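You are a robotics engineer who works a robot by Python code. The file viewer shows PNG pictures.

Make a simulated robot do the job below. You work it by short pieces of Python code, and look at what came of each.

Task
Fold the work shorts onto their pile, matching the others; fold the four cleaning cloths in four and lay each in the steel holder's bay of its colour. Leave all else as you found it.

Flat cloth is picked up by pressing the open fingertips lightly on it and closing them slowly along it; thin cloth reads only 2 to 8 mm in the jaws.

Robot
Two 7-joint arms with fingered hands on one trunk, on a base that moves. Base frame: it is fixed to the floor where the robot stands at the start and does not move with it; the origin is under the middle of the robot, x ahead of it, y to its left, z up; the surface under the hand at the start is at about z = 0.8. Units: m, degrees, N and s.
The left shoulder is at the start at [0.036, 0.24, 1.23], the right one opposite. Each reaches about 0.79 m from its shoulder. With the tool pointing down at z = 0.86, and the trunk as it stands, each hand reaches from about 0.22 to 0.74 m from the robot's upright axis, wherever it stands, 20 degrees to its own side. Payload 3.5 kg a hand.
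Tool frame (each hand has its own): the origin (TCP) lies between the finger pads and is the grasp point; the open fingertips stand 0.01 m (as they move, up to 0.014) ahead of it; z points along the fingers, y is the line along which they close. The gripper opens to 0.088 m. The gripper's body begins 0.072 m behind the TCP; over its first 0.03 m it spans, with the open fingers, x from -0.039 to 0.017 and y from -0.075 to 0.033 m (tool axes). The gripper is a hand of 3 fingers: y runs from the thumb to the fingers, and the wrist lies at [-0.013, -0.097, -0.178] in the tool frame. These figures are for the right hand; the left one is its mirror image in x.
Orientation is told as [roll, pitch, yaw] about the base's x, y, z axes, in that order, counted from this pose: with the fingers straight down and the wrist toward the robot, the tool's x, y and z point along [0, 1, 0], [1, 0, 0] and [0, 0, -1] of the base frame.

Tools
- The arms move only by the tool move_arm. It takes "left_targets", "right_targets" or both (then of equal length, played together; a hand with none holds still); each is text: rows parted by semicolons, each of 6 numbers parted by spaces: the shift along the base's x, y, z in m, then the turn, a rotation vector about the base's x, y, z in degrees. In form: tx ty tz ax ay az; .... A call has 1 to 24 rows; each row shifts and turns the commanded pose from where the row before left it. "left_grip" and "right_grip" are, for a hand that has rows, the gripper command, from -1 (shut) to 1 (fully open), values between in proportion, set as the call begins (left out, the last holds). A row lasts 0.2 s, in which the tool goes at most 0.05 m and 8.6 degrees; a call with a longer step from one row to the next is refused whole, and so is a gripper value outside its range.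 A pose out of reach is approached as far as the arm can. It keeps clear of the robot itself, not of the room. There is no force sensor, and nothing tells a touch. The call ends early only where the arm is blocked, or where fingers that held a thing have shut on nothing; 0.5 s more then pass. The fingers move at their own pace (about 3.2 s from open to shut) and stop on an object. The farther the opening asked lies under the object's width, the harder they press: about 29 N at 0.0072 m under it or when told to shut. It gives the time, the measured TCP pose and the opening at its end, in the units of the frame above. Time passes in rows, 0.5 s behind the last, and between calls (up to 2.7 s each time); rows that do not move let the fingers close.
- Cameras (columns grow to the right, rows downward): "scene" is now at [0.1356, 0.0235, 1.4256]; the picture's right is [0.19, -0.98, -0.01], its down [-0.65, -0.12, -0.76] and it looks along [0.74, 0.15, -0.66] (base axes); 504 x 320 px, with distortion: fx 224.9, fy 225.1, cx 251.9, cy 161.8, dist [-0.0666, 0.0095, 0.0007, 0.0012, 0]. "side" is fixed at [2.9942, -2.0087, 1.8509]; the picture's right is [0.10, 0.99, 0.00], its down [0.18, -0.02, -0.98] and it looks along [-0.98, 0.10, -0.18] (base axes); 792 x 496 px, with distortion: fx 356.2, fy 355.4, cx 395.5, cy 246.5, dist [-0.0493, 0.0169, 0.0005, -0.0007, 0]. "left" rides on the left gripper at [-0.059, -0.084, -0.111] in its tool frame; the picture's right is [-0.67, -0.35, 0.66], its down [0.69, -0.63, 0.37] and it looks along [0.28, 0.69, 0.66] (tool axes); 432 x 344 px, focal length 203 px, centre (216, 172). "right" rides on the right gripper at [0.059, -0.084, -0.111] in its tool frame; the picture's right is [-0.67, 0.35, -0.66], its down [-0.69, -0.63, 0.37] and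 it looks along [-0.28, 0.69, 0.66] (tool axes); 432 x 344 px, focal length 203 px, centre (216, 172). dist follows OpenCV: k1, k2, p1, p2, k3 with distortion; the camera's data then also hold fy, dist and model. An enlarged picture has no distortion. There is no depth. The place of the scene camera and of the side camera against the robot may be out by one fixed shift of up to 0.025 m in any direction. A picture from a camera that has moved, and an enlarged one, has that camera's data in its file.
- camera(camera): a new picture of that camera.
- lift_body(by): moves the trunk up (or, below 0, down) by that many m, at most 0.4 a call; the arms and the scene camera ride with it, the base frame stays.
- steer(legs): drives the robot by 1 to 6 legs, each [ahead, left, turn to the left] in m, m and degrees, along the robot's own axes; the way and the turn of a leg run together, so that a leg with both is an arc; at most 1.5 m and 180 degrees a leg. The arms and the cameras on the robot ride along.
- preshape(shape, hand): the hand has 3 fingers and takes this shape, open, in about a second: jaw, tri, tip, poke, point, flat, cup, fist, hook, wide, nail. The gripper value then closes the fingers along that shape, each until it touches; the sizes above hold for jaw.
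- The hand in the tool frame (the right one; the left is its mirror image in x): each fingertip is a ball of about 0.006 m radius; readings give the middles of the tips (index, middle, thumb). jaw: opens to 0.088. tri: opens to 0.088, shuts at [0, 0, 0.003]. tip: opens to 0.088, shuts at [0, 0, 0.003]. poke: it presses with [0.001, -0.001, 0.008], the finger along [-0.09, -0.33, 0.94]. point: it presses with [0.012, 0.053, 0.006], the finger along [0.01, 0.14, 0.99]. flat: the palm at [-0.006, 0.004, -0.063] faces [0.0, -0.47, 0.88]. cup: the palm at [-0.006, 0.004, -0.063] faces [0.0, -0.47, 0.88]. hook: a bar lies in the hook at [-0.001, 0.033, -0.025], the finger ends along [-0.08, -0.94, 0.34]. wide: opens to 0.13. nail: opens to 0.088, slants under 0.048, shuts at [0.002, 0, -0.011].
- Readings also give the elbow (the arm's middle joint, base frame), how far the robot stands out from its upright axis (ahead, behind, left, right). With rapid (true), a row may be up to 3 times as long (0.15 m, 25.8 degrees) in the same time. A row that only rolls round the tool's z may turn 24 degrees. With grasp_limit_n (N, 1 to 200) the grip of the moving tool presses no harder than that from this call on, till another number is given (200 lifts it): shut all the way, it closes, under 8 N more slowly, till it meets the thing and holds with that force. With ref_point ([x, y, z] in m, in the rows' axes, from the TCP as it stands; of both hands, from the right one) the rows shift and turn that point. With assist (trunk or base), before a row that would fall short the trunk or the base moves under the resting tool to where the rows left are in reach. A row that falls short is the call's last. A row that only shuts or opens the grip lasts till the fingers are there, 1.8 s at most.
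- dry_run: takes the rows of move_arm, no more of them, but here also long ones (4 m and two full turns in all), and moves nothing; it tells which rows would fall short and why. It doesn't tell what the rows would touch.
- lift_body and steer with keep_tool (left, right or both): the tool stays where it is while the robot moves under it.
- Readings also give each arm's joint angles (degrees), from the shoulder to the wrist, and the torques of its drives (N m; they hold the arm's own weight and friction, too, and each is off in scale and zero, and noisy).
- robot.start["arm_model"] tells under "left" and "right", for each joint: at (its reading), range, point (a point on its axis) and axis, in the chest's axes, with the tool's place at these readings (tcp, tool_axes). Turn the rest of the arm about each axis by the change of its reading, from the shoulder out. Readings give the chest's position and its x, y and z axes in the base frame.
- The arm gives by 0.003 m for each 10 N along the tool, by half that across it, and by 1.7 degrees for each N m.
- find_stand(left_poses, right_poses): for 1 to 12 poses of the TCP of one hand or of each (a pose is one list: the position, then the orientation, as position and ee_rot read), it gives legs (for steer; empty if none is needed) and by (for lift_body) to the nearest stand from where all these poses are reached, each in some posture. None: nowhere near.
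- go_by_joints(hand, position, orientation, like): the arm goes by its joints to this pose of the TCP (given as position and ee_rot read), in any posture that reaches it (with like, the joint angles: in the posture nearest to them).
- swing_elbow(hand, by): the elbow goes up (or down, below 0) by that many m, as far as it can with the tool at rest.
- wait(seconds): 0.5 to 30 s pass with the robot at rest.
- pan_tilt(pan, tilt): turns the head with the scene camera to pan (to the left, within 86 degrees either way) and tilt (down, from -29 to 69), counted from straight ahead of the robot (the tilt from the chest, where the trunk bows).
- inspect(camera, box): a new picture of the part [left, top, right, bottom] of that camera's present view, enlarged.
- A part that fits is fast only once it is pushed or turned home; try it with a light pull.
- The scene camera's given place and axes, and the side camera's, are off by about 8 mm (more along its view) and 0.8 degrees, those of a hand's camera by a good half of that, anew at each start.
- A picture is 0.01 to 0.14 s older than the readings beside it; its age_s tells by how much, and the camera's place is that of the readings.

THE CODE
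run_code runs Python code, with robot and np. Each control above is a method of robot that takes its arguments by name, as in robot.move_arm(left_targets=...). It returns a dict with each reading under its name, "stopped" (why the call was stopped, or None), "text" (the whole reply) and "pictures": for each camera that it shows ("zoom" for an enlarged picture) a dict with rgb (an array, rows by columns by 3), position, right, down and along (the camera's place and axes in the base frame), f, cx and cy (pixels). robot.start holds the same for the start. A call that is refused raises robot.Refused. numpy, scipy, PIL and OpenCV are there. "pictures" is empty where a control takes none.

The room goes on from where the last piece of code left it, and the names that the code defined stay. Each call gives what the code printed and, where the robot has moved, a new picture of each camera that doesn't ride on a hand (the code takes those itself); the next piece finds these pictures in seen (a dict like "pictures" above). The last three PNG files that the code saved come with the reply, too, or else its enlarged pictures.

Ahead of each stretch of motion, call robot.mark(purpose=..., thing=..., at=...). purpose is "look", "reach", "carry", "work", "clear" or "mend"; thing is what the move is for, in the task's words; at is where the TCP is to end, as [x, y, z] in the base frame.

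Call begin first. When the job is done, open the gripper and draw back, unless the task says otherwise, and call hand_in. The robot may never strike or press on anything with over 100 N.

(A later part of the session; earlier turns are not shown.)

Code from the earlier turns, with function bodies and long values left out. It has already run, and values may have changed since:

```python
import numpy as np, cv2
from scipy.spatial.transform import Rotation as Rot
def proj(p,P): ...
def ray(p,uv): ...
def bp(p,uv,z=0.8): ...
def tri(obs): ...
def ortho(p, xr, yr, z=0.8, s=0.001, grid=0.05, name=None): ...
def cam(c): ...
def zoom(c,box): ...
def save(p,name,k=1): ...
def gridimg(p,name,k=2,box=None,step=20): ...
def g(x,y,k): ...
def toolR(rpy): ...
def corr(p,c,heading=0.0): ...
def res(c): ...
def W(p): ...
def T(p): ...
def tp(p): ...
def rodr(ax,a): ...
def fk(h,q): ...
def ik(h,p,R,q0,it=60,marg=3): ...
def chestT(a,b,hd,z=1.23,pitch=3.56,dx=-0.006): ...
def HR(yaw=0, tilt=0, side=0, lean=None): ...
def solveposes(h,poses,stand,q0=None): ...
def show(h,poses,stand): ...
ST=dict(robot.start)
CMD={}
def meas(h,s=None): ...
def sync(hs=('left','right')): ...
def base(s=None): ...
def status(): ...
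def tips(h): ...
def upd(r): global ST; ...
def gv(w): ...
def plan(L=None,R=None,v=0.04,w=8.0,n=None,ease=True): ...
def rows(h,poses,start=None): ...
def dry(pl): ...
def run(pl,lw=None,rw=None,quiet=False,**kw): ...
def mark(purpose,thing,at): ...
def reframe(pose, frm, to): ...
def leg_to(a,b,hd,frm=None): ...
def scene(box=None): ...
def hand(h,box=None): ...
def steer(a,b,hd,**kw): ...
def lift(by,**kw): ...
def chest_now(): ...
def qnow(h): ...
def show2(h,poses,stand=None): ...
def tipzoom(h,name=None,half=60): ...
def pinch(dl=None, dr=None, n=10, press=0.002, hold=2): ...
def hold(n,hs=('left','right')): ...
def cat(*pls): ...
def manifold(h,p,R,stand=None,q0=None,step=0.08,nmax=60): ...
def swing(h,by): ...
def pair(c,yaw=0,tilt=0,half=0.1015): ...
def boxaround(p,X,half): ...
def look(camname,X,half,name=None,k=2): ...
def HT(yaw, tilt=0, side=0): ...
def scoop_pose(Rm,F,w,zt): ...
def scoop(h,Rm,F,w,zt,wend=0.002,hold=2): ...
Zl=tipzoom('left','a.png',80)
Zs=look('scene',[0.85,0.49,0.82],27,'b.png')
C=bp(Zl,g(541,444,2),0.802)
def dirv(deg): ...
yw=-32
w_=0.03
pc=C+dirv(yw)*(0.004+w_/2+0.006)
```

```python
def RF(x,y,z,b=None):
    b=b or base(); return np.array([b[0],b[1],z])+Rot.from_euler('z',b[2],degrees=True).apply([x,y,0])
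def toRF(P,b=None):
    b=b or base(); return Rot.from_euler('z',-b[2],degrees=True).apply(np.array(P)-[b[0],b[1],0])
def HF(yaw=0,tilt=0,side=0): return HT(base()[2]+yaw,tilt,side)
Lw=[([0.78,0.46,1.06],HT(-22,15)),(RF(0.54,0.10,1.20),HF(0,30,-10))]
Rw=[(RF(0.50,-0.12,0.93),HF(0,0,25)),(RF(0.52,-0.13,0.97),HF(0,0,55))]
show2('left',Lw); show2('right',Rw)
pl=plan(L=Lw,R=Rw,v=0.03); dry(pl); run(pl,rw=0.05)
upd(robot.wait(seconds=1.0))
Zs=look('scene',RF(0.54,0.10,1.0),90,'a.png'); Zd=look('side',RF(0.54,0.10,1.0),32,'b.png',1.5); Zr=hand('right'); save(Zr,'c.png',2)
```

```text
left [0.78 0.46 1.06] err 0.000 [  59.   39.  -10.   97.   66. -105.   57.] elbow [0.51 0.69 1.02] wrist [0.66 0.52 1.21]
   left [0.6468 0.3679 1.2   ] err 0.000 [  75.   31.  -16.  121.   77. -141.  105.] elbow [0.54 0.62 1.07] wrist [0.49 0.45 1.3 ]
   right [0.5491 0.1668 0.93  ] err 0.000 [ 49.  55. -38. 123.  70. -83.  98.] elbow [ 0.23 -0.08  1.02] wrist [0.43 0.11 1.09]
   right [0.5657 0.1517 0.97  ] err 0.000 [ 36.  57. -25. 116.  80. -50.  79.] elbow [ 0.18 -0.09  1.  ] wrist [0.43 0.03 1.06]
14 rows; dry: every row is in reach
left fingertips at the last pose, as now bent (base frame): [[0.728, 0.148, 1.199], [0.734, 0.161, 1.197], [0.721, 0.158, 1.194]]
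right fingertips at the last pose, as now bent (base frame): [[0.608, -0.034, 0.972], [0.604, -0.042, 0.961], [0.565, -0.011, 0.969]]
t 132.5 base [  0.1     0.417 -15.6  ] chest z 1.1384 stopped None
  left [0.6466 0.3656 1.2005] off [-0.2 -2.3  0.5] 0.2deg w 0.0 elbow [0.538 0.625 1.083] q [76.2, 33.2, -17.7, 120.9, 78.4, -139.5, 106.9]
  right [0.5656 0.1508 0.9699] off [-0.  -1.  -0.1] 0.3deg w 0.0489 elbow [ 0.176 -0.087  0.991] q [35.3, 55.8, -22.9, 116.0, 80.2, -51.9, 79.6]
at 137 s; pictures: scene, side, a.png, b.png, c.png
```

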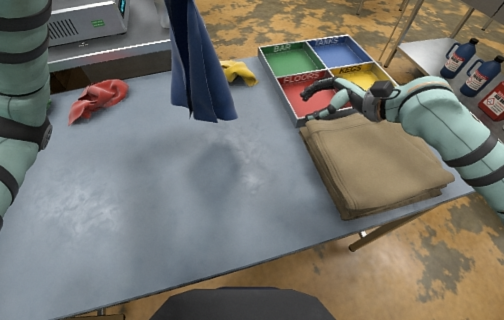

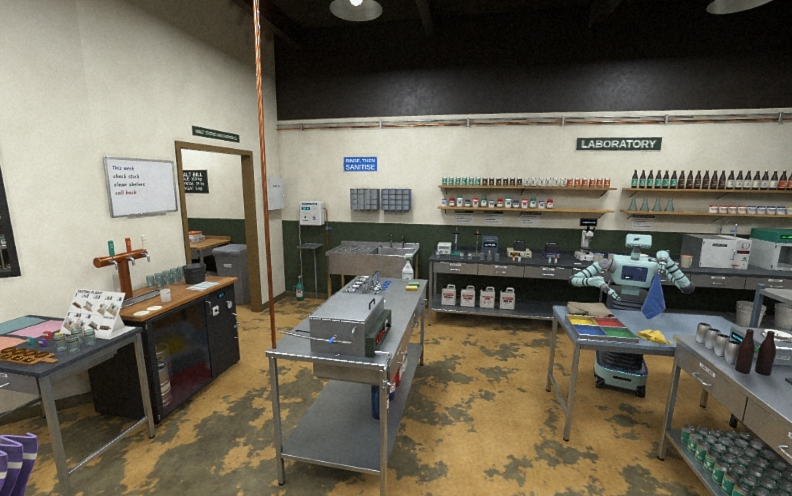

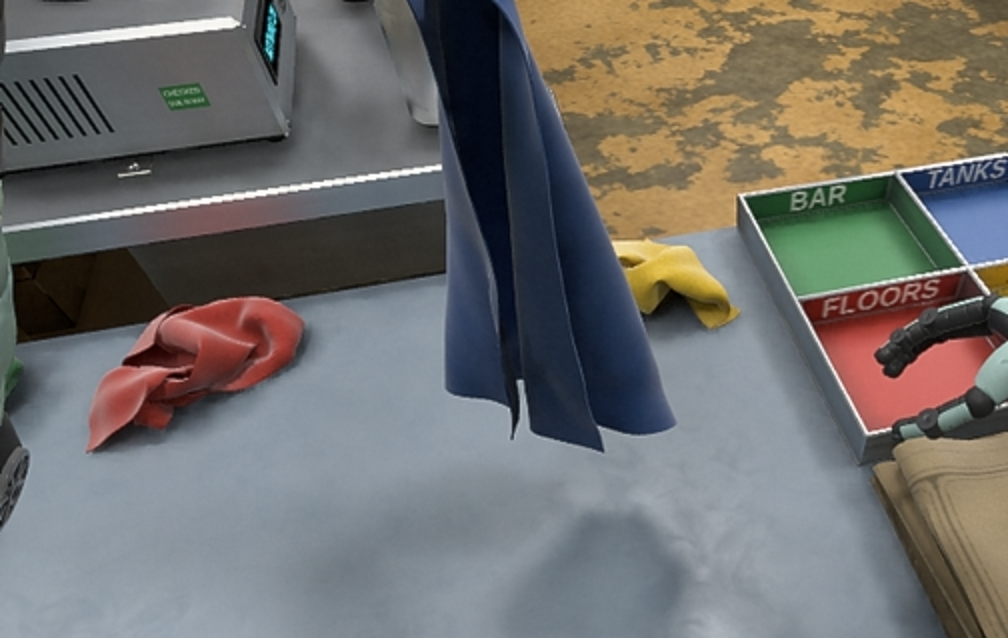

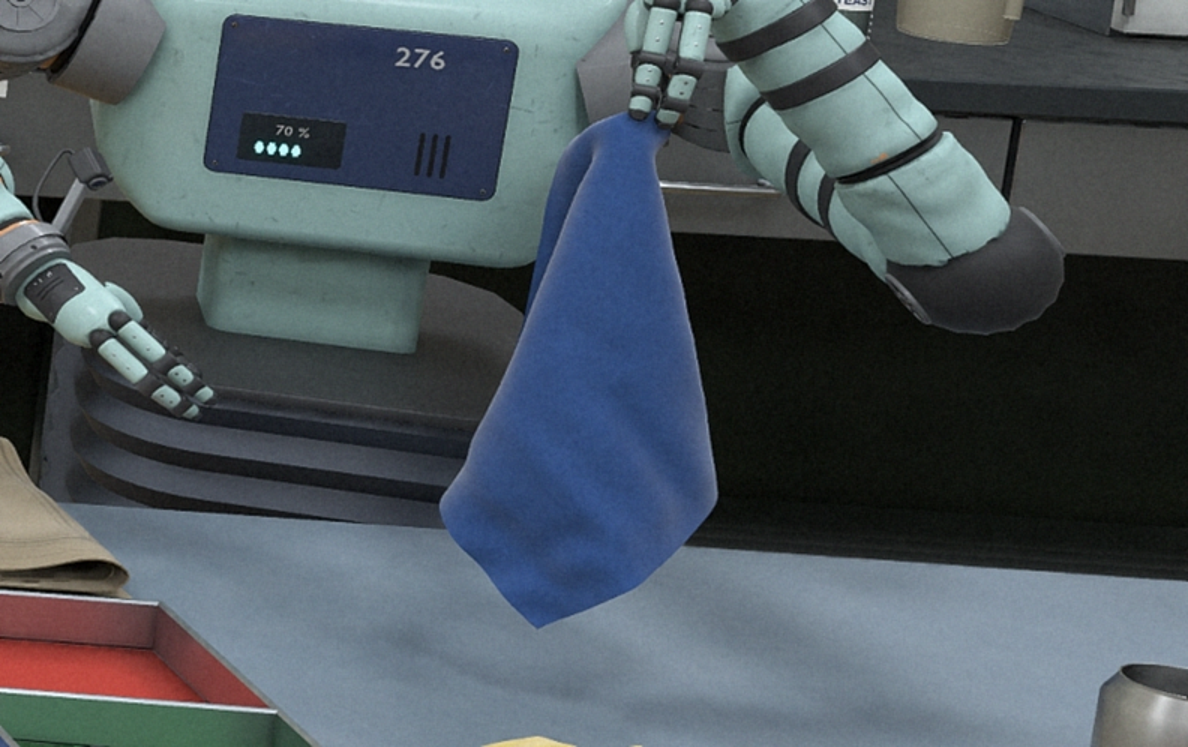

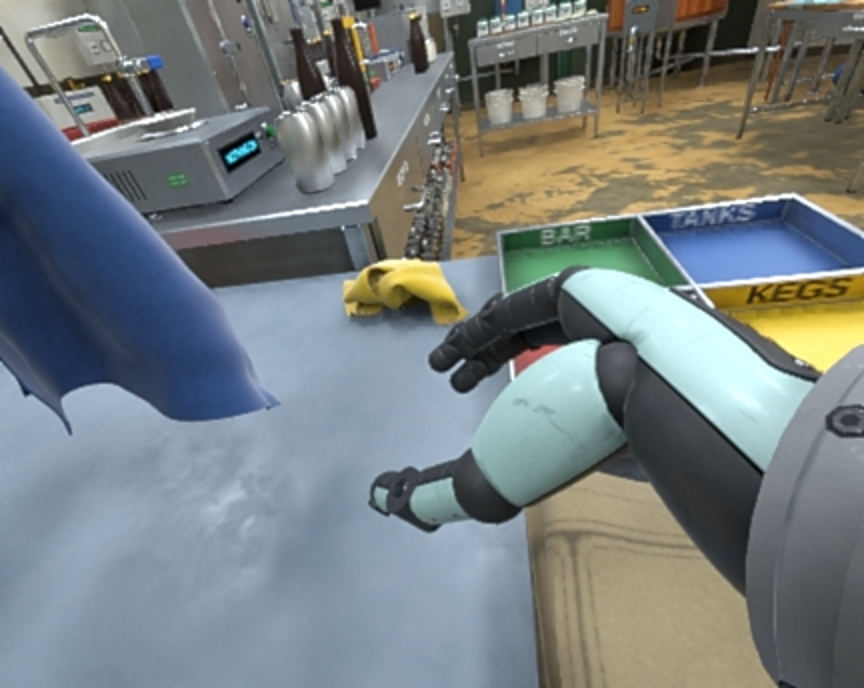

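```python
XB,e=tri([(Zs,g(603,452,2)),(Zr,g(72,434,2))]); print(XB,e,toRF(XB),np.linalg.norm(XB-CMD['left'][0]))
XD,e=tri([(Zs,g(513,438,2)),(Zr,g(22,393,2))]); print(XD,e,toRF(XD),np.linalg.norm(XD-CMD['left'][0]))
Zs2=look('scene',XB+[0,0,0.02],32,'a.png'); Zr2=look('right',XB,60,'b.png'); Zl2=look('left',XB,70,'c.png')
print((proj(Zl2,[XB,XD])+.5)*2)
```

```text
[0.5835 0.3414 0.9494] [array([-0.4, -1.9]), array([-0.2,  2.4])] [0.4861 0.0575 0.9494] 0.25978937186297035
[0.6078 0.3938 0.9555] [array([-0.7, -3.8]), array([-0.4,  4.2])] [0.4955 0.1144 0.9555] 0.24889966526466836
[[1012.6337 1154.3399]
 [ 610.7601 1160.3686]]
at 138 s; pictures: a.png, b.png, c.png
```

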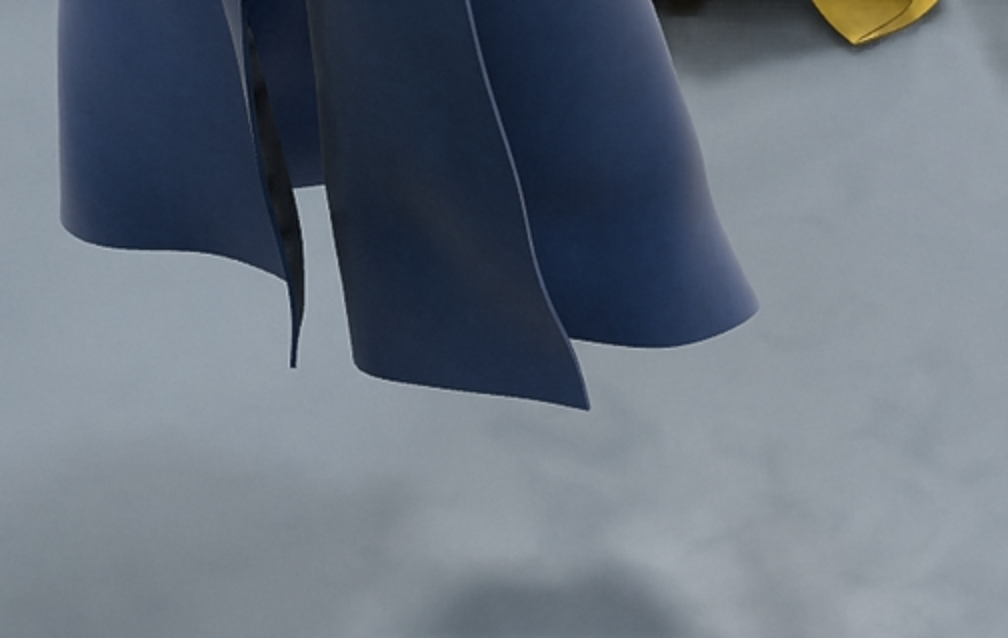

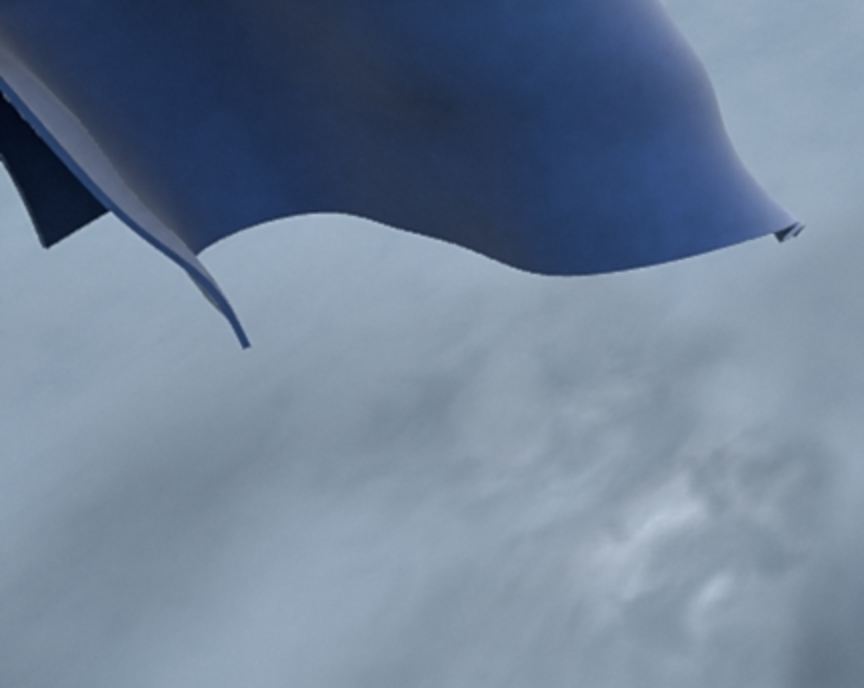

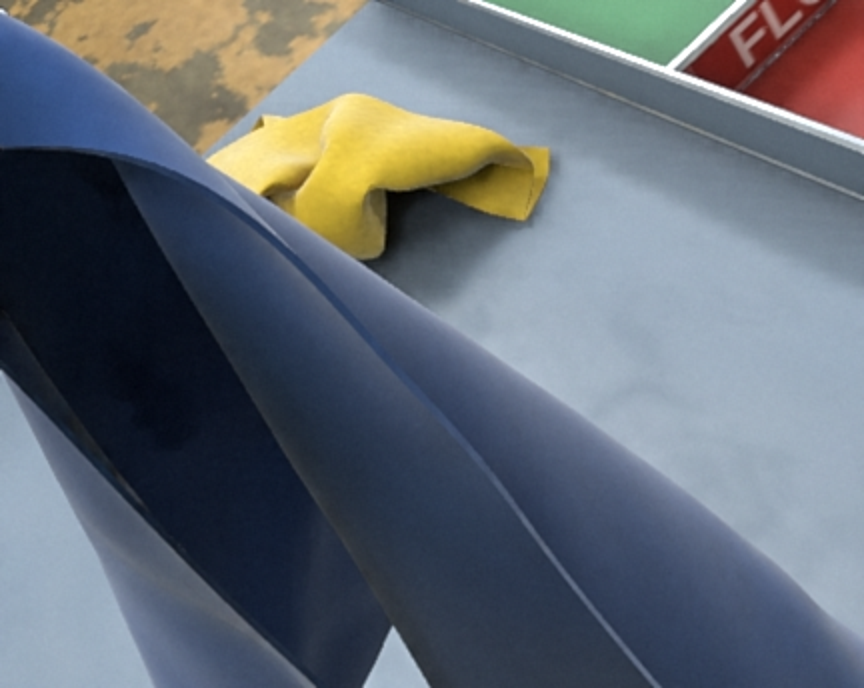

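```python
XB,e=tri([(Zs2,g(589,408,2)),(Zr2,g(247,347,2))]); print(XB,e,toRF(XB), toRF(Zr2['position']))
gB=toRF(XB)+[0.003,0.015,0.016]
mark('reach','blue cleaning cloth',RF(*gB))
Rg=HF(-8,0,80); ap=Rg[:,2]
Rw=[(RF(*gB)-0.05*ap,Rg)]
show2('right',Rw+[(RF(*gB),Rg)])
pl=plan(R=Rw,v=0.03); dry(pl); run(pl,rw=0.036)
Zs2=look('scene',XB+[0,0,0.02],32,'a.png'); Zr2=look('right',XB,70,'b.png')
```

```text
[0.5808 0.3298 0.9494] [array([-1.2, -5.2]), array([-0.4,  6.5])] [0.4867 0.0455 0.9494] [ 0.4361 -0.1871  1.0823]
   right [0.568  0.2983 0.9741] err 0.000 [ 25.  22. -28. 121.  38. -45. 101.] elbow [0.18 0.05 0.87] wrist [0.41 0.17 0.99]
   right [0.5877 0.3434 0.9654] err 0.000 [ 27.  14. -31. 115.  31. -45. 100.] elbow [0.2  0.09 0.86] wrist [0.43 0.22 0.98]
6 rows; dry: every row is in reach
right fingertips at the last pose, as now bent (base frame): [[0.657, 0.096, 0.978], [0.655, 0.093, 0.965], [0.609, 0.135, 0.974]]
t 140.6 base [  0.1     0.417 -15.6  ] chest z 1.1384 stopped None
  left [0.6466 0.3662 1.2008] off [-0.2 -1.7  0.8] 0.3deg w 0.0 elbow [0.538 0.625 1.083] q [76.3, 33.1, -17.8, 120.8, 78.5, -139.6, 106.9]
  right [0.5678 0.2979 0.9739] off [-0.2 -0.4 -0.2] 0.2deg w 0.0361 elbow [0.178 0.056 0.865] q [24.1, 21.1, -26.0, 121.7, 39.8, -46.7, 98.3]
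at 141 s; pictures: scene, side, a.png, b.png
```

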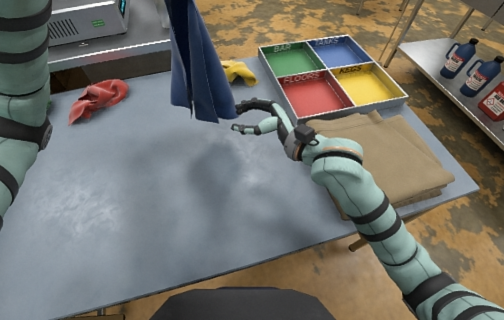

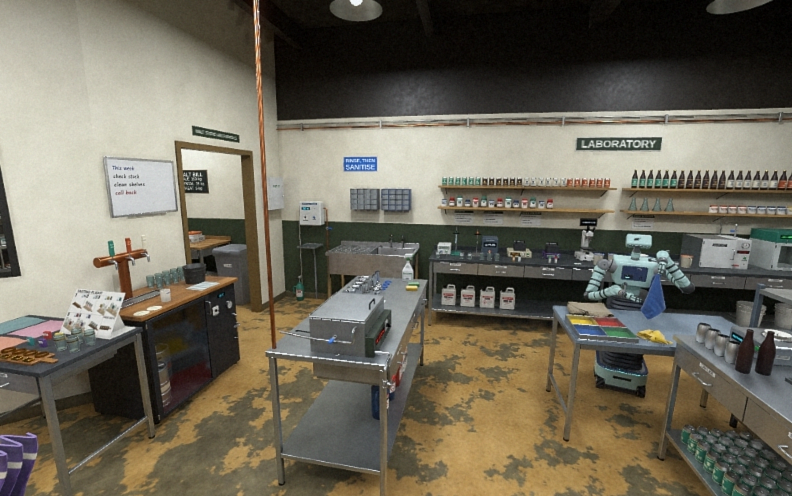

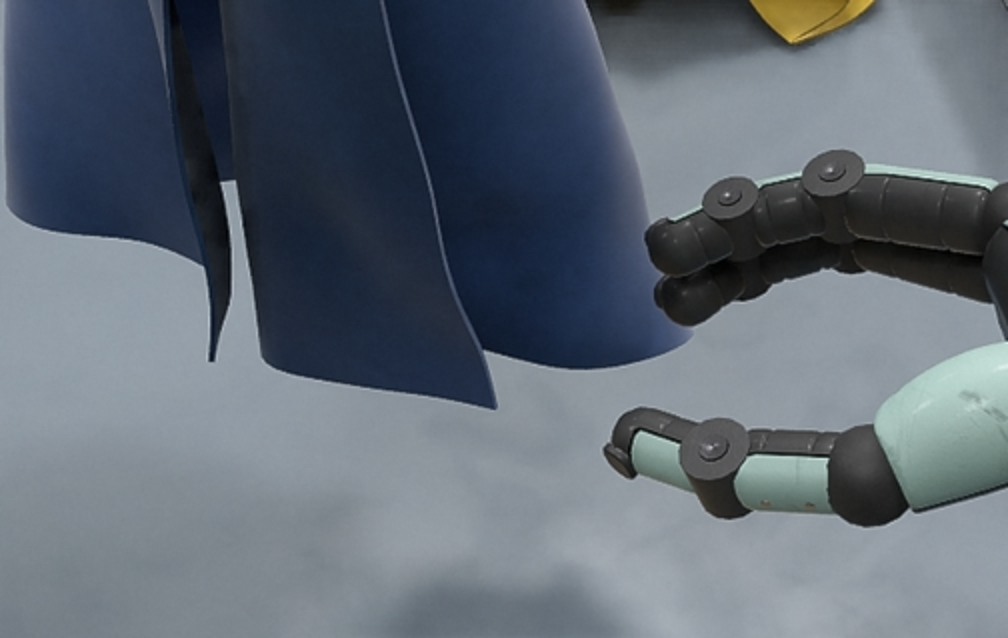

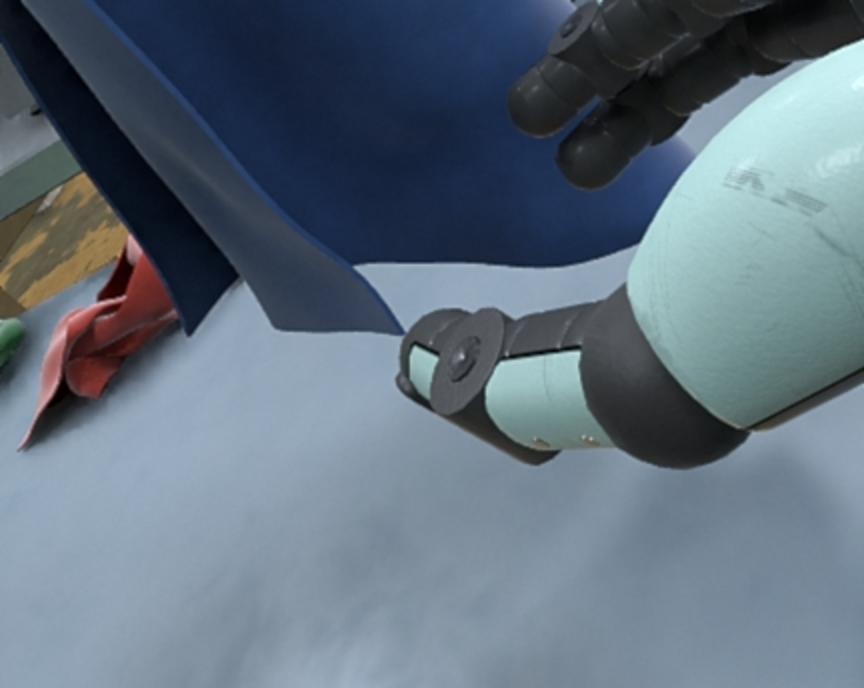

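```python
Ti,e=tri([(Zs2,g(675,248,2)),(Zr2,g(541,104,2))]); print('index',Ti,e,Ti-tips('right')[0])
Tm,e=tri([(Zs2,g(686,298,2)),(Zr2,g(587,160,2))]); print('middle',Tm,e,Tm-tips('right')[1])
XB,e=tri([(Zs2,g(496,408,2)),(Zr2,g(406,338,2))]); print(XB,e,toRF(XB))
XF,e=tri([(Zs2,g(264,358,2)),(Zr2,g(275,329,2))]); print(XF,e,toRF(XF))
XE,e=tri([(Zs2,g(447,265,2)),(Zr2,g(288,212,2))]); print(XE,e,toRF(XE))
```

```text
index [0.5929 0.292  0.9738] [array([ 2. , -5.5]), array([-0.7,  6.9])] [ 0.0017  0.0001 -0.0044]
middle [0.5913 0.2907 0.9607] [array([ 1.6, -5.4]), array([-0.2,  6.7])] [ 0.0002  0.0006 -0.0039]
[0.5815 0.3354 0.9504] [array([ 0.4, -5.9]), array([0.6, 7. ])] [0.486  0.0511 0.9504]
[0.6133 0.3807 0.945 ] [array([ 0.3, -4.3]), array([0.2, 4.3])] [0.5043 0.1032 0.945 ]
[0.5905 0.34   0.9817] [array([ 0.3, -1.6]), array([0. , 1.8])] [0.4934 0.0579 0.9817]
at 141 s; pictures: none, as the robot has not moved
```

```python
gB=np.array([0.491,0.067,0.968]); Rg=HF(-14,0,80)
run(plan(R=[(RF(*gB),Rg)],v=0.018),quiet=True)
Zs2=look('scene',XB+[0,0,0.02],32,'c.png')
run(hold(8,['right']),rw=0); print(ST['right_fingertips'])
Zs2=look('scene',XB+[0,0,0.02],32,'a.png'); tipzoom('right','b.png',70)
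```

```text
t 147.4 base [  0.1     0.417 -15.6  ] chest z 1.1382 stopped None
  left [0.6466 0.3664 1.2006] off [-0.1 -1.5  0.6] 0.3deg w 0.0 elbow [0.538 0.625 1.083] q [76.4, 33.2, -17.8, 120.8, 78.5, -139.6, 106.9]
  right [0.5903 0.3487 0.9677] off [-0.4 -0.7 -0.3] 0.1deg w 0.0 elbow [0.196 0.117 0.852] q [25.3, 9.4, -31.8, 117.1, 19.0, -49.7, 108.3]
[[0.0058, 0.001, 0.0034], [-0.0095, -0.0028, 0.0027], [0.0003, -0.0043, 0.0019]]
at 148 s; pictures: scene, side, c.png, a.png, b.png
```

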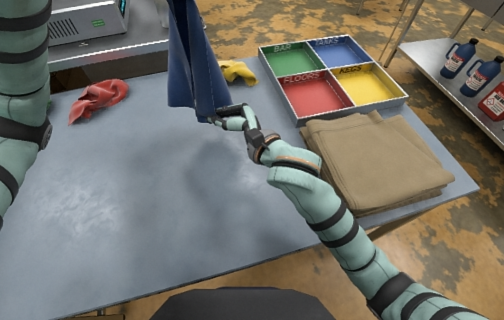

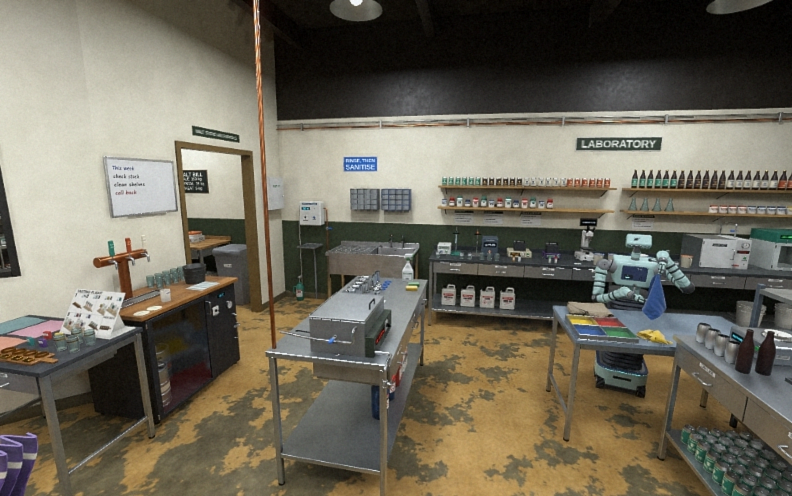

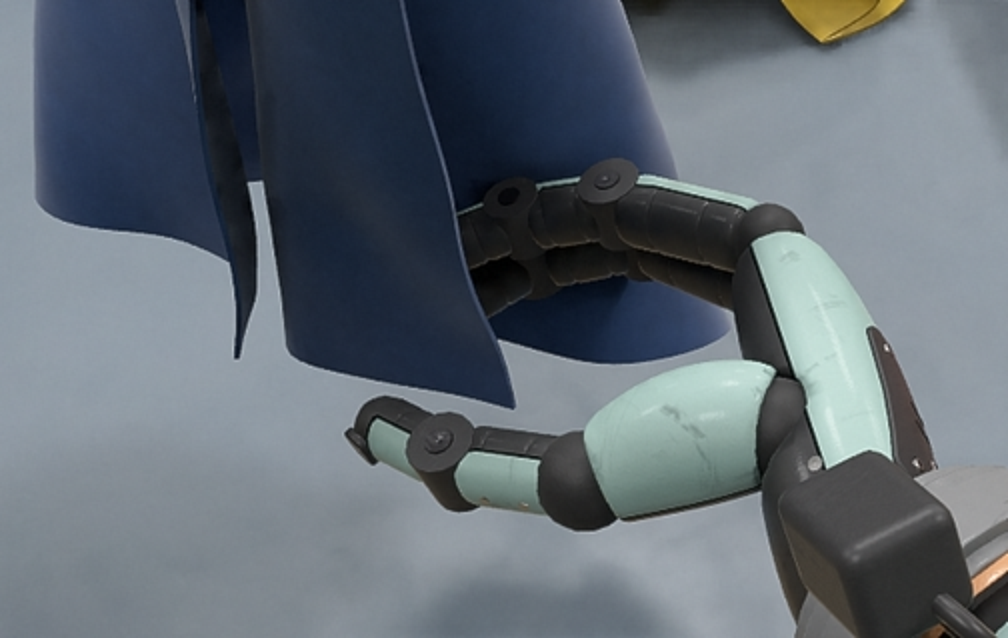

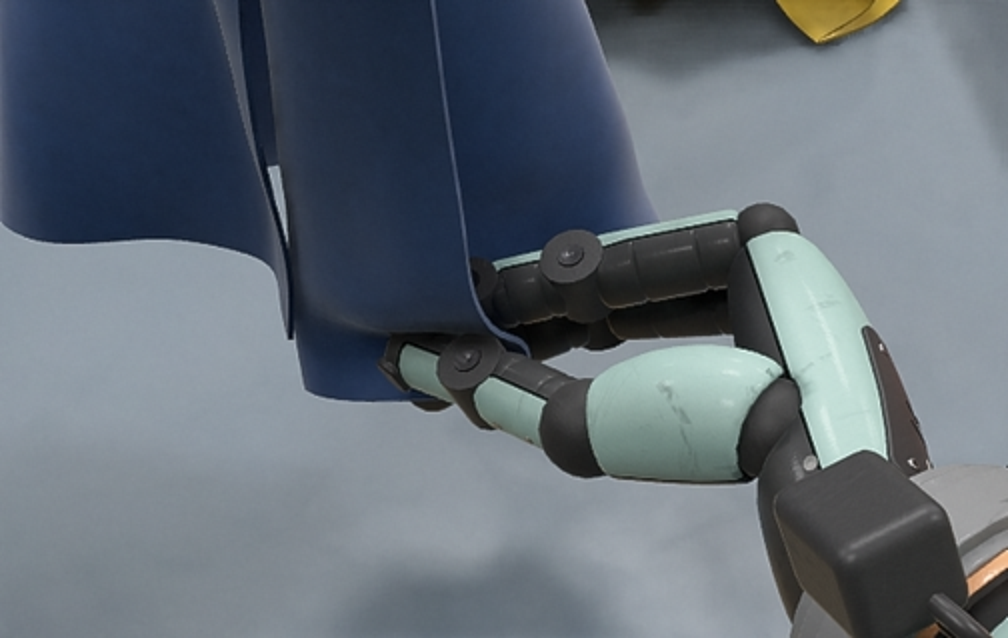

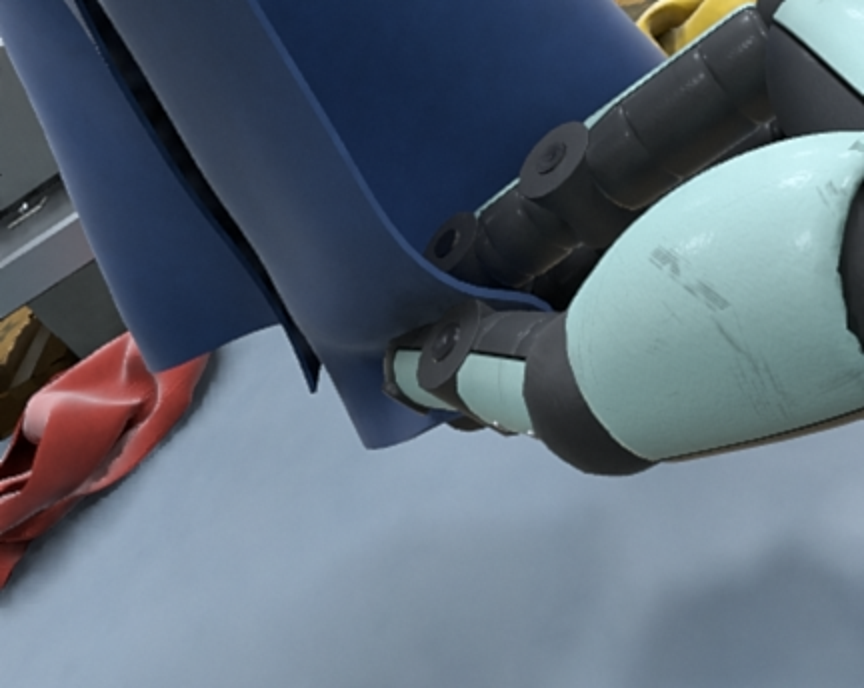

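```python
mark('work','blue cleaning cloth',RF(0.46,0.22,1.12))
Lw=[(RF(0.505,0.16,1.175),HF(0,25,-12)),(RF(0.47,0.22,1.12),HF(0,20,-15))]
Rw=[(RF(0.48,0.0,1.03),HF(-7,10,48)),(RF(0.47,-0.018,1.12),HF(0,20,15))]
show2('left',Lw); show2('right',Rw)
pl=plan(L=Lw,R=Rw,v=0.025,w=7); dry(pl); run(pl)
Zs=look('scene',RF(0.47,0.10,0.98),110,'a.png'); Zd=look('side',RF(0.47,0.10,1.0),32,'b.png',1.5)
```

```text
left [0.6292 0.4351 1.175 ] err 0.000 [  66.   40.   -7.  130.   94. -144.  110.] elbow [0.52 0.68 1.05] wrist [0.49 0.52 1.29]
   left [0.6116 0.5023 1.12  ] err 0.000 [  49.   43.    8.  137.  100. -140.  103.] elbow [0.48 0.74 1.  ] wrist [0.48 0.59 1.25]
   right [0.5621 0.2877 1.03  ] err 0.000 [  43.   18.  -25.  131.   49. -103.  113.] elbow [0.28 0.06 0.91] wrist [0.4  0.21 1.12]
   right [0.5476 0.2731 1.12  ] err 0.000 [  73.   22.  -29.  128.   94. -161.  141.] elbow [0.38 0.06 1.04] wrist [0.39 0.26 1.25]
11 rows; dry: every row is in reach
left fingertips at the last pose, as now bent (base frame): [[0.733, 0.288, 1.12], [0.74, 0.3, 1.116], [0.727, 0.297, 1.115]]
right fingertips at the last pose, as now bent (base frame): [[0.609, 0.099, 1.119], [0.599, 0.089, 1.114], [0.602, 0.097, 1.117]]
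t 151.5 base [  0.1     0.417 -15.6  ] chest z 1.139 stopped None
  left [0.6115 0.5017 1.121 ] off [-0.1 -0.6  1. ] 0.3deg w 0.0 elbow [0.479 0.759 1.014] q [48.9, 48.3, 5.3, 137.8, 98.2, -133.5, 102.9]
  right [0.5474 0.2726 1.12  ] off [-0.3 -0.5  0. ] 0.4deg w 0.0 elbow [0.372 0.029 1.079] q [77.7, 30.5, -35.0, 129.2, 92.3, -149.4, 140.1]
at 153 s; pictures: scene, side, a.png, b.png
```

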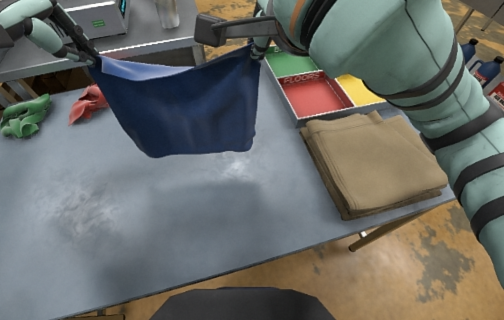

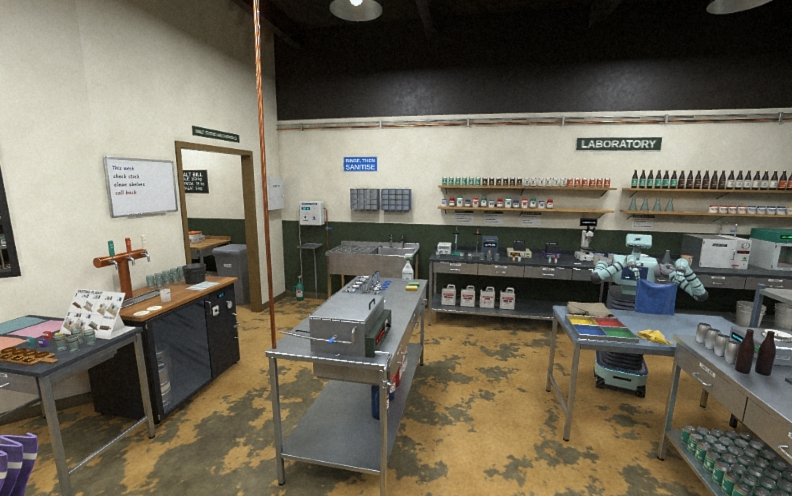

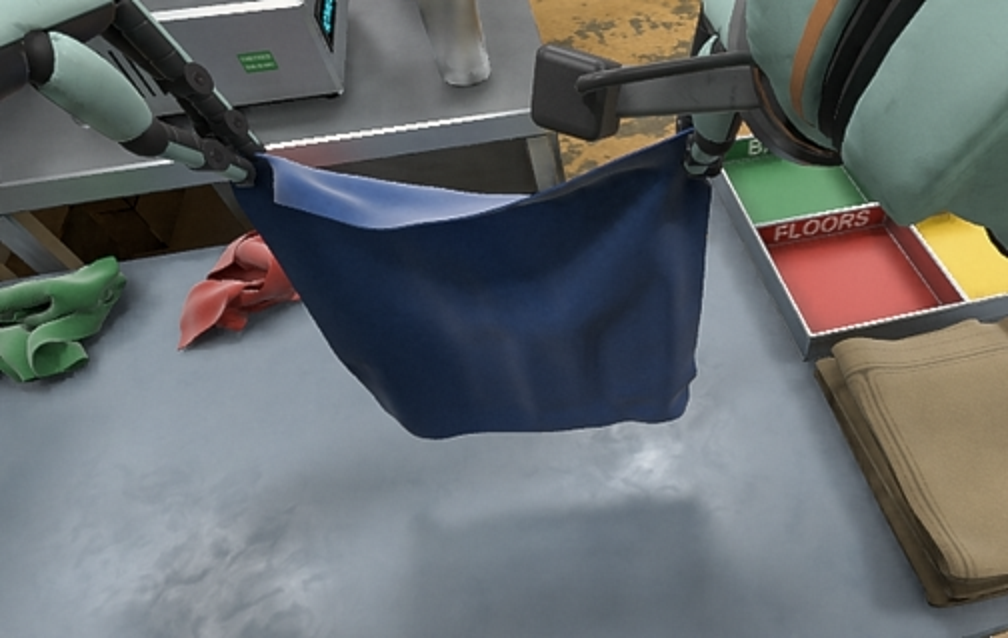

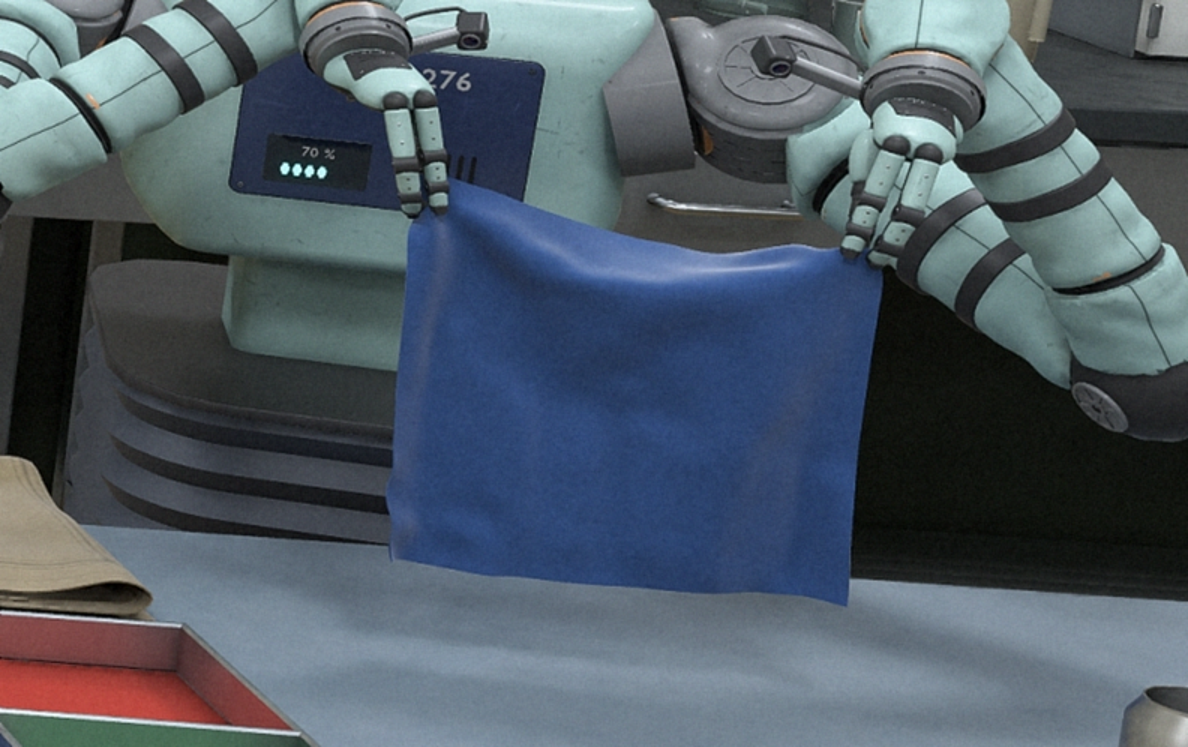

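```python
def onplane(p,uv,P0,n):
    d=ray(p,uv); return p['position']+d*((np.array(P0)-p['position'])@n)/(d@n)
nrm=dirv(base()[2]); P0=CMD['left'][0]
pts={'Ltip':(852,252),'Rtip':(439,208),'BL':(847,605),'BR':(390,560),'Bmid':(620,585),'top':(700,252)}
for k,uv in pts.items(): print(k,toRF(onplane(Zd,g(*uv,1.5),P0,nrm)))
print(toRF(tips('left')[0]),toRF(tips('right')[0]))
for k,uv in {'BL':(420,437),'BR':(682,417)}.items(): print(k,toRF(onplane(Zs,g(*uv,2),P0,nrm)))
tipzoom('left','a.png',110); tipzoom('right','b.png',110)
```

```text
Ltip [0.47   0.2272 1.1041]
Rtip [0.47   0.0007 1.1041]
BL [0.47   0.253  0.8626]
BR [ 0.47   -0.0006  0.8492]
Bmid [0.47   0.13   0.8544]
top [0.47   0.1471 1.093 ]
[0.473  0.2132 1.1212] [ 0.4717 -0.0121  1.1187]
BL [0.47   0.229  0.8471]
BR [ 0.47   -0.0088  0.8783]
at 153 s; pictures: a.png, b.png
```

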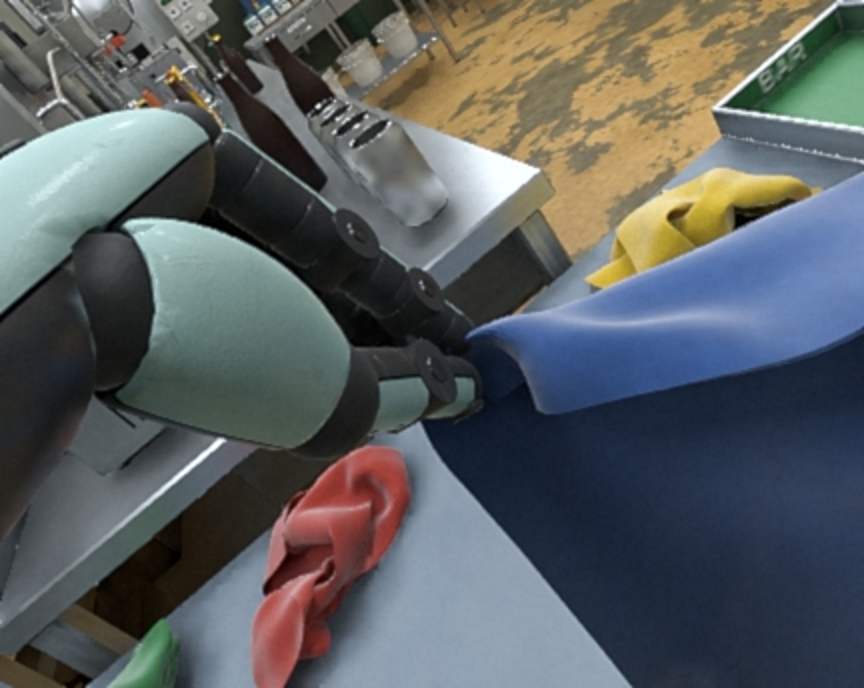

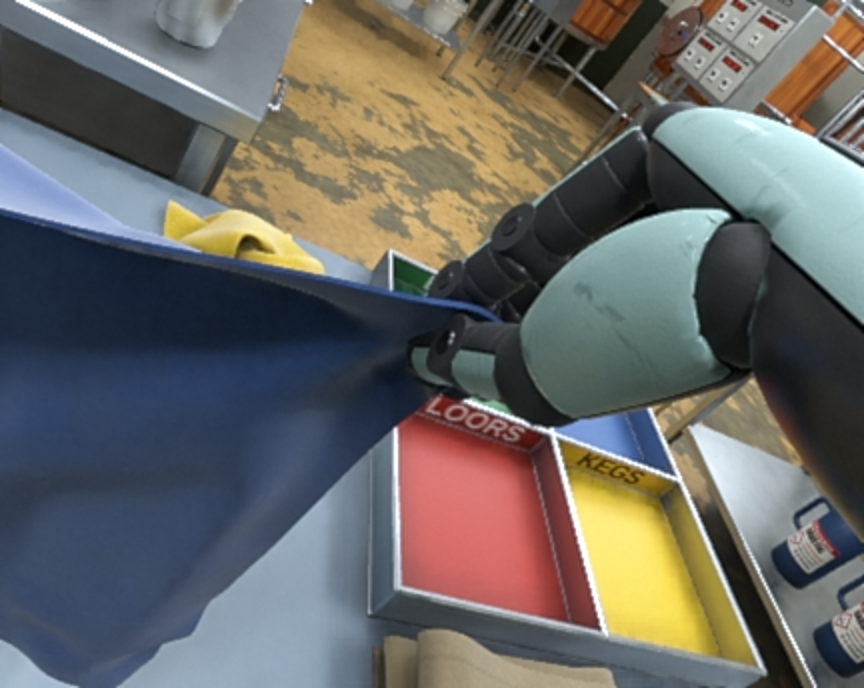

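```python
def two(x,z,tilt,side=10,yc=0.10,half=0.122,yaw=0):
    return (RF(x,yc+half,z),HF(0,tilt,-side)),(RF(x,yc-half,z),HF(0,tilt,side))
ws=[two(0.60,1.08,15),two(0.59,1.04,15),two(0.535,0.995,12),two(0.44,0.925,8)]
Lw=[w[0] for w in ws]; Rw=[w[1] for w in ws]
show2('left',Lw); show2('right',Rw)
pl=plan(L=Lw,R=Rw,v=[0.022,0.015,0.02,0.022],w=5); dry(pl); run(pl)
Zs=look('scene',RF(0.52,0.10,0.84),85,'a.png'); Zd=look('side',RF(0.5,0.10,0.88),26,'b.png',1.5)
```

```text
left [0.7374 0.4693 1.08  ] err 0.000 [  56.   30.    3.  108.   71. -123.   69.] elbow [0.5  0.66 0.99] wrist [0.61 0.55 1.22]
   left [0.7278 0.472  1.04  ] err 0.000 [  49.   28.    2.  112.   66. -118.   66.] elbow [0.48 0.67 0.96] wrist [0.6  0.55 1.18]
   left [0.6748 0.4867 0.995 ] err 0.000 [  38.   28.    2.  123.   69. -122.   71.] elbow [0.44 0.69 0.92] wrist [0.56 0.56 1.14]
   left [0.5833 0.5123 0.925 ] err 0.000 [  19.   25.    2.  139.   67. -122.   72.] elbow [0.34 0.72 0.87] wrist [0.48 0.59 1.08]
   right [0.6718 0.2343 1.08  ] err 0.000 [  74.   22.  -29.   99.   63. -118.   96.] elbow [0.38 0.06 1.05] wrist [0.53 0.23 1.22]
   right [0.6621 0.2369 1.04  ] err 0.000 [  68.   23.  -32.  103.   58. -115.   96.] elbow [0.36 0.05 1.02] wrist [0.52 0.23 1.18]
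   right [0.6092 0.2517 0.995 ] err 0.000 [  60.   22.  -35.  114.   60. -124.  104.] elbow [0.34 0.05 0.98] wrist [0.47 0.25 1.14]
   right [0.5177 0.2773 0.925 ] err 0.000 [  46.   21.  -43.  129.   59. -135.  116.] elbow [0.29 0.06 0.92] wrist [0.39 0.27 1.08]
19 rows; dry: every row is in reach
left fingertips at the last pose, as now bent (base frame): [[0.708, 0.305, 0.924], [0.716, 0.318, 0.921], [0.702, 0.316, 0.921]]
right fingertips at the last pose, as now bent (base frame): [[0.581, 0.113, 0.923], [0.57, 0.102, 0.921], [0.574, 0.11, 0.922]]
t 157.1 base [  0.1     0.417 -15.6  ] chest z 1.1383 stopped None
  left [0.5824 0.511  0.9258] off [-0.9 -1.3  0.8] 0.1deg w 0.0 elbow [0.353 0.75  0.885] q [19.2, 31.4, -1.4, 140.2, 67.5, -119.5, 76.5]
  right [0.5168 0.2764 0.9247] off [-0.9 -0.9 -0.3] 0.3deg w 0.0 elbow [0.296 0.036 0.942] q [50.6, 25.7, -46.6, 129.8, 62.1, -133.5, 122.6]
at 157 s; pictures: scene, side, a.png, b.png
```

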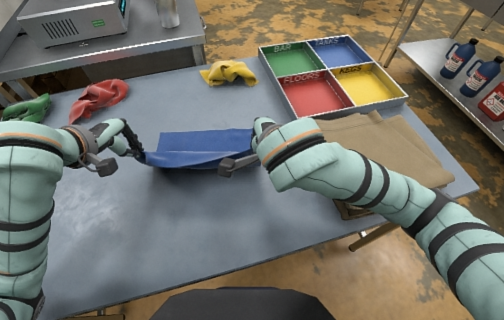

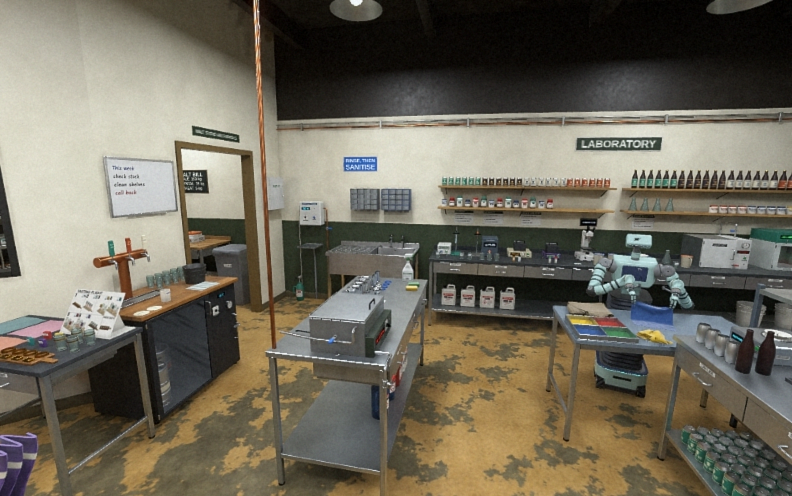

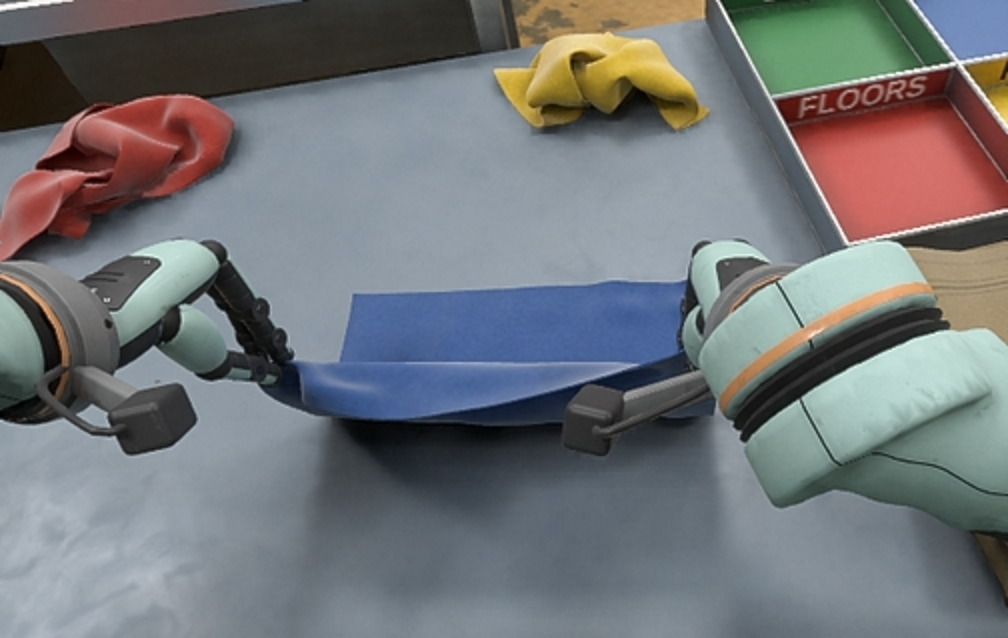

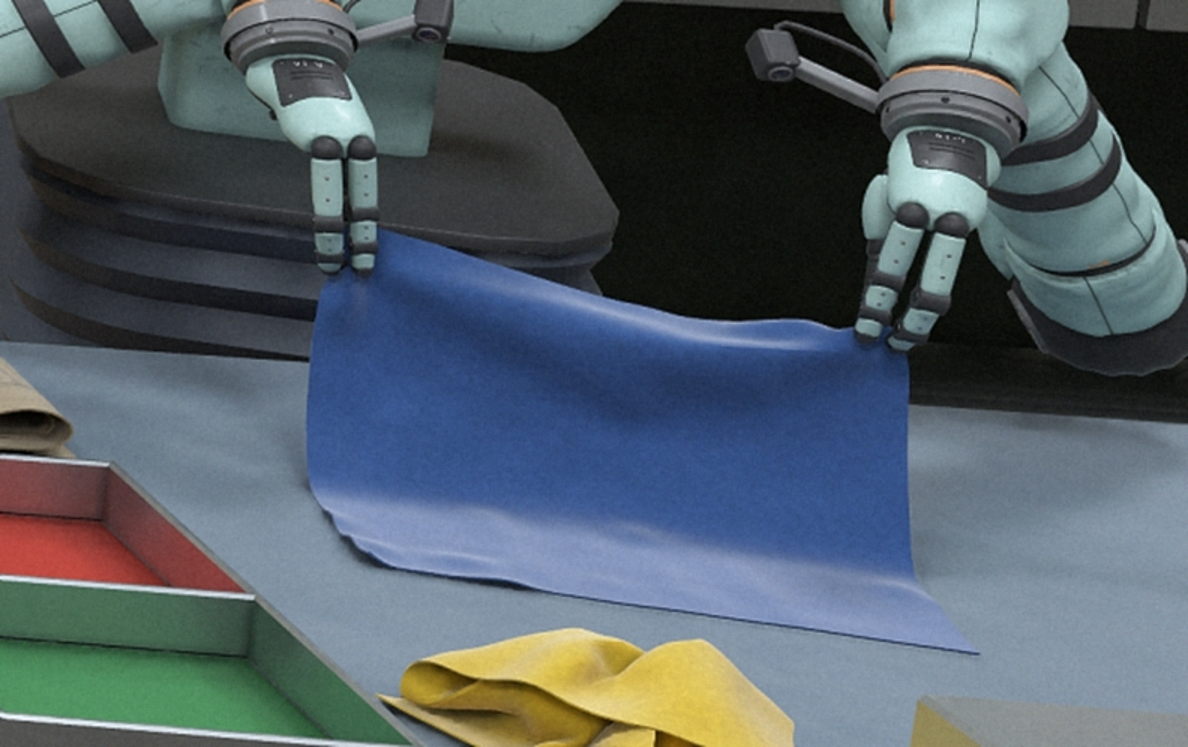

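```python
swing('left',0.16); swing('right',0.1)
XC=RF(0.56,-0.02,0.802)
Zd=look('side',XC+[0,0,0.01],9,'b.png',1.5); Zr=look('right',XC,70,'a.png'); Zl=hand('left')
def orthoRF(p,xr,yr,z=0.802,s=0.0005,name=None,grid=0.05):
    b=base(); Rz=Rot.from_euler('z',-b[2],degrees=True); q=dict(p); q['position']=toRF(p['position'])
    for k in ('right','down','along'): q[k]=Rz.apply(p[k])
    return ortho(q,xr,yr,z=z,s=s,name=name,grid=grid)
Zs=look('scene',RF(0.52,0.10,0.84),85)
orthoRF(Zs,(0.38,0.66),(-0.1,0.3),name='c.png')
```

```text
t 158.3 base [  0.1     0.417 -15.6  ] chest z 1.1381 stopped None
  left [0.5829 0.5114 0.9256] off [-0.4 -0.9  0.6] 0.3deg w 0.0 elbow [0.406 0.859 1.042] q [29.8, 70.6, -25.8, 140.9, 62.5, -88.3, 97.4]
  right [0.5169 0.2767 0.9247] off [-0.8 -0.5 -0.3] 0.2deg w 0.0 elbow [0.296 0.036 0.942] q [50.6, 25.7, -46.6, 129.8, 62.2, -133.6, 122.6]
t 159.5 base [  0.1     0.417 -15.6  ] chest z 1.1385 stopped None
  left [0.5827 0.5113 0.9261] off [-0.6 -1.   1.1] 0.1deg w 0.0 elbow [0.406 0.859 1.042] q [29.6, 70.6, -25.6, 140.9, 62.6, -88.1, 97.2]
  right [0.5168 0.2771 0.9248] off [-0.9 -0.2 -0.2] 0.4deg w 0.0 elbow [ 0.333 -0.01   1.042] q [69.4, 39.0, -64.8, 130.6, 67.2, -120.1, 137.8]
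at 160 s; pictures: scene, side, b.png, a.png, c.png
```

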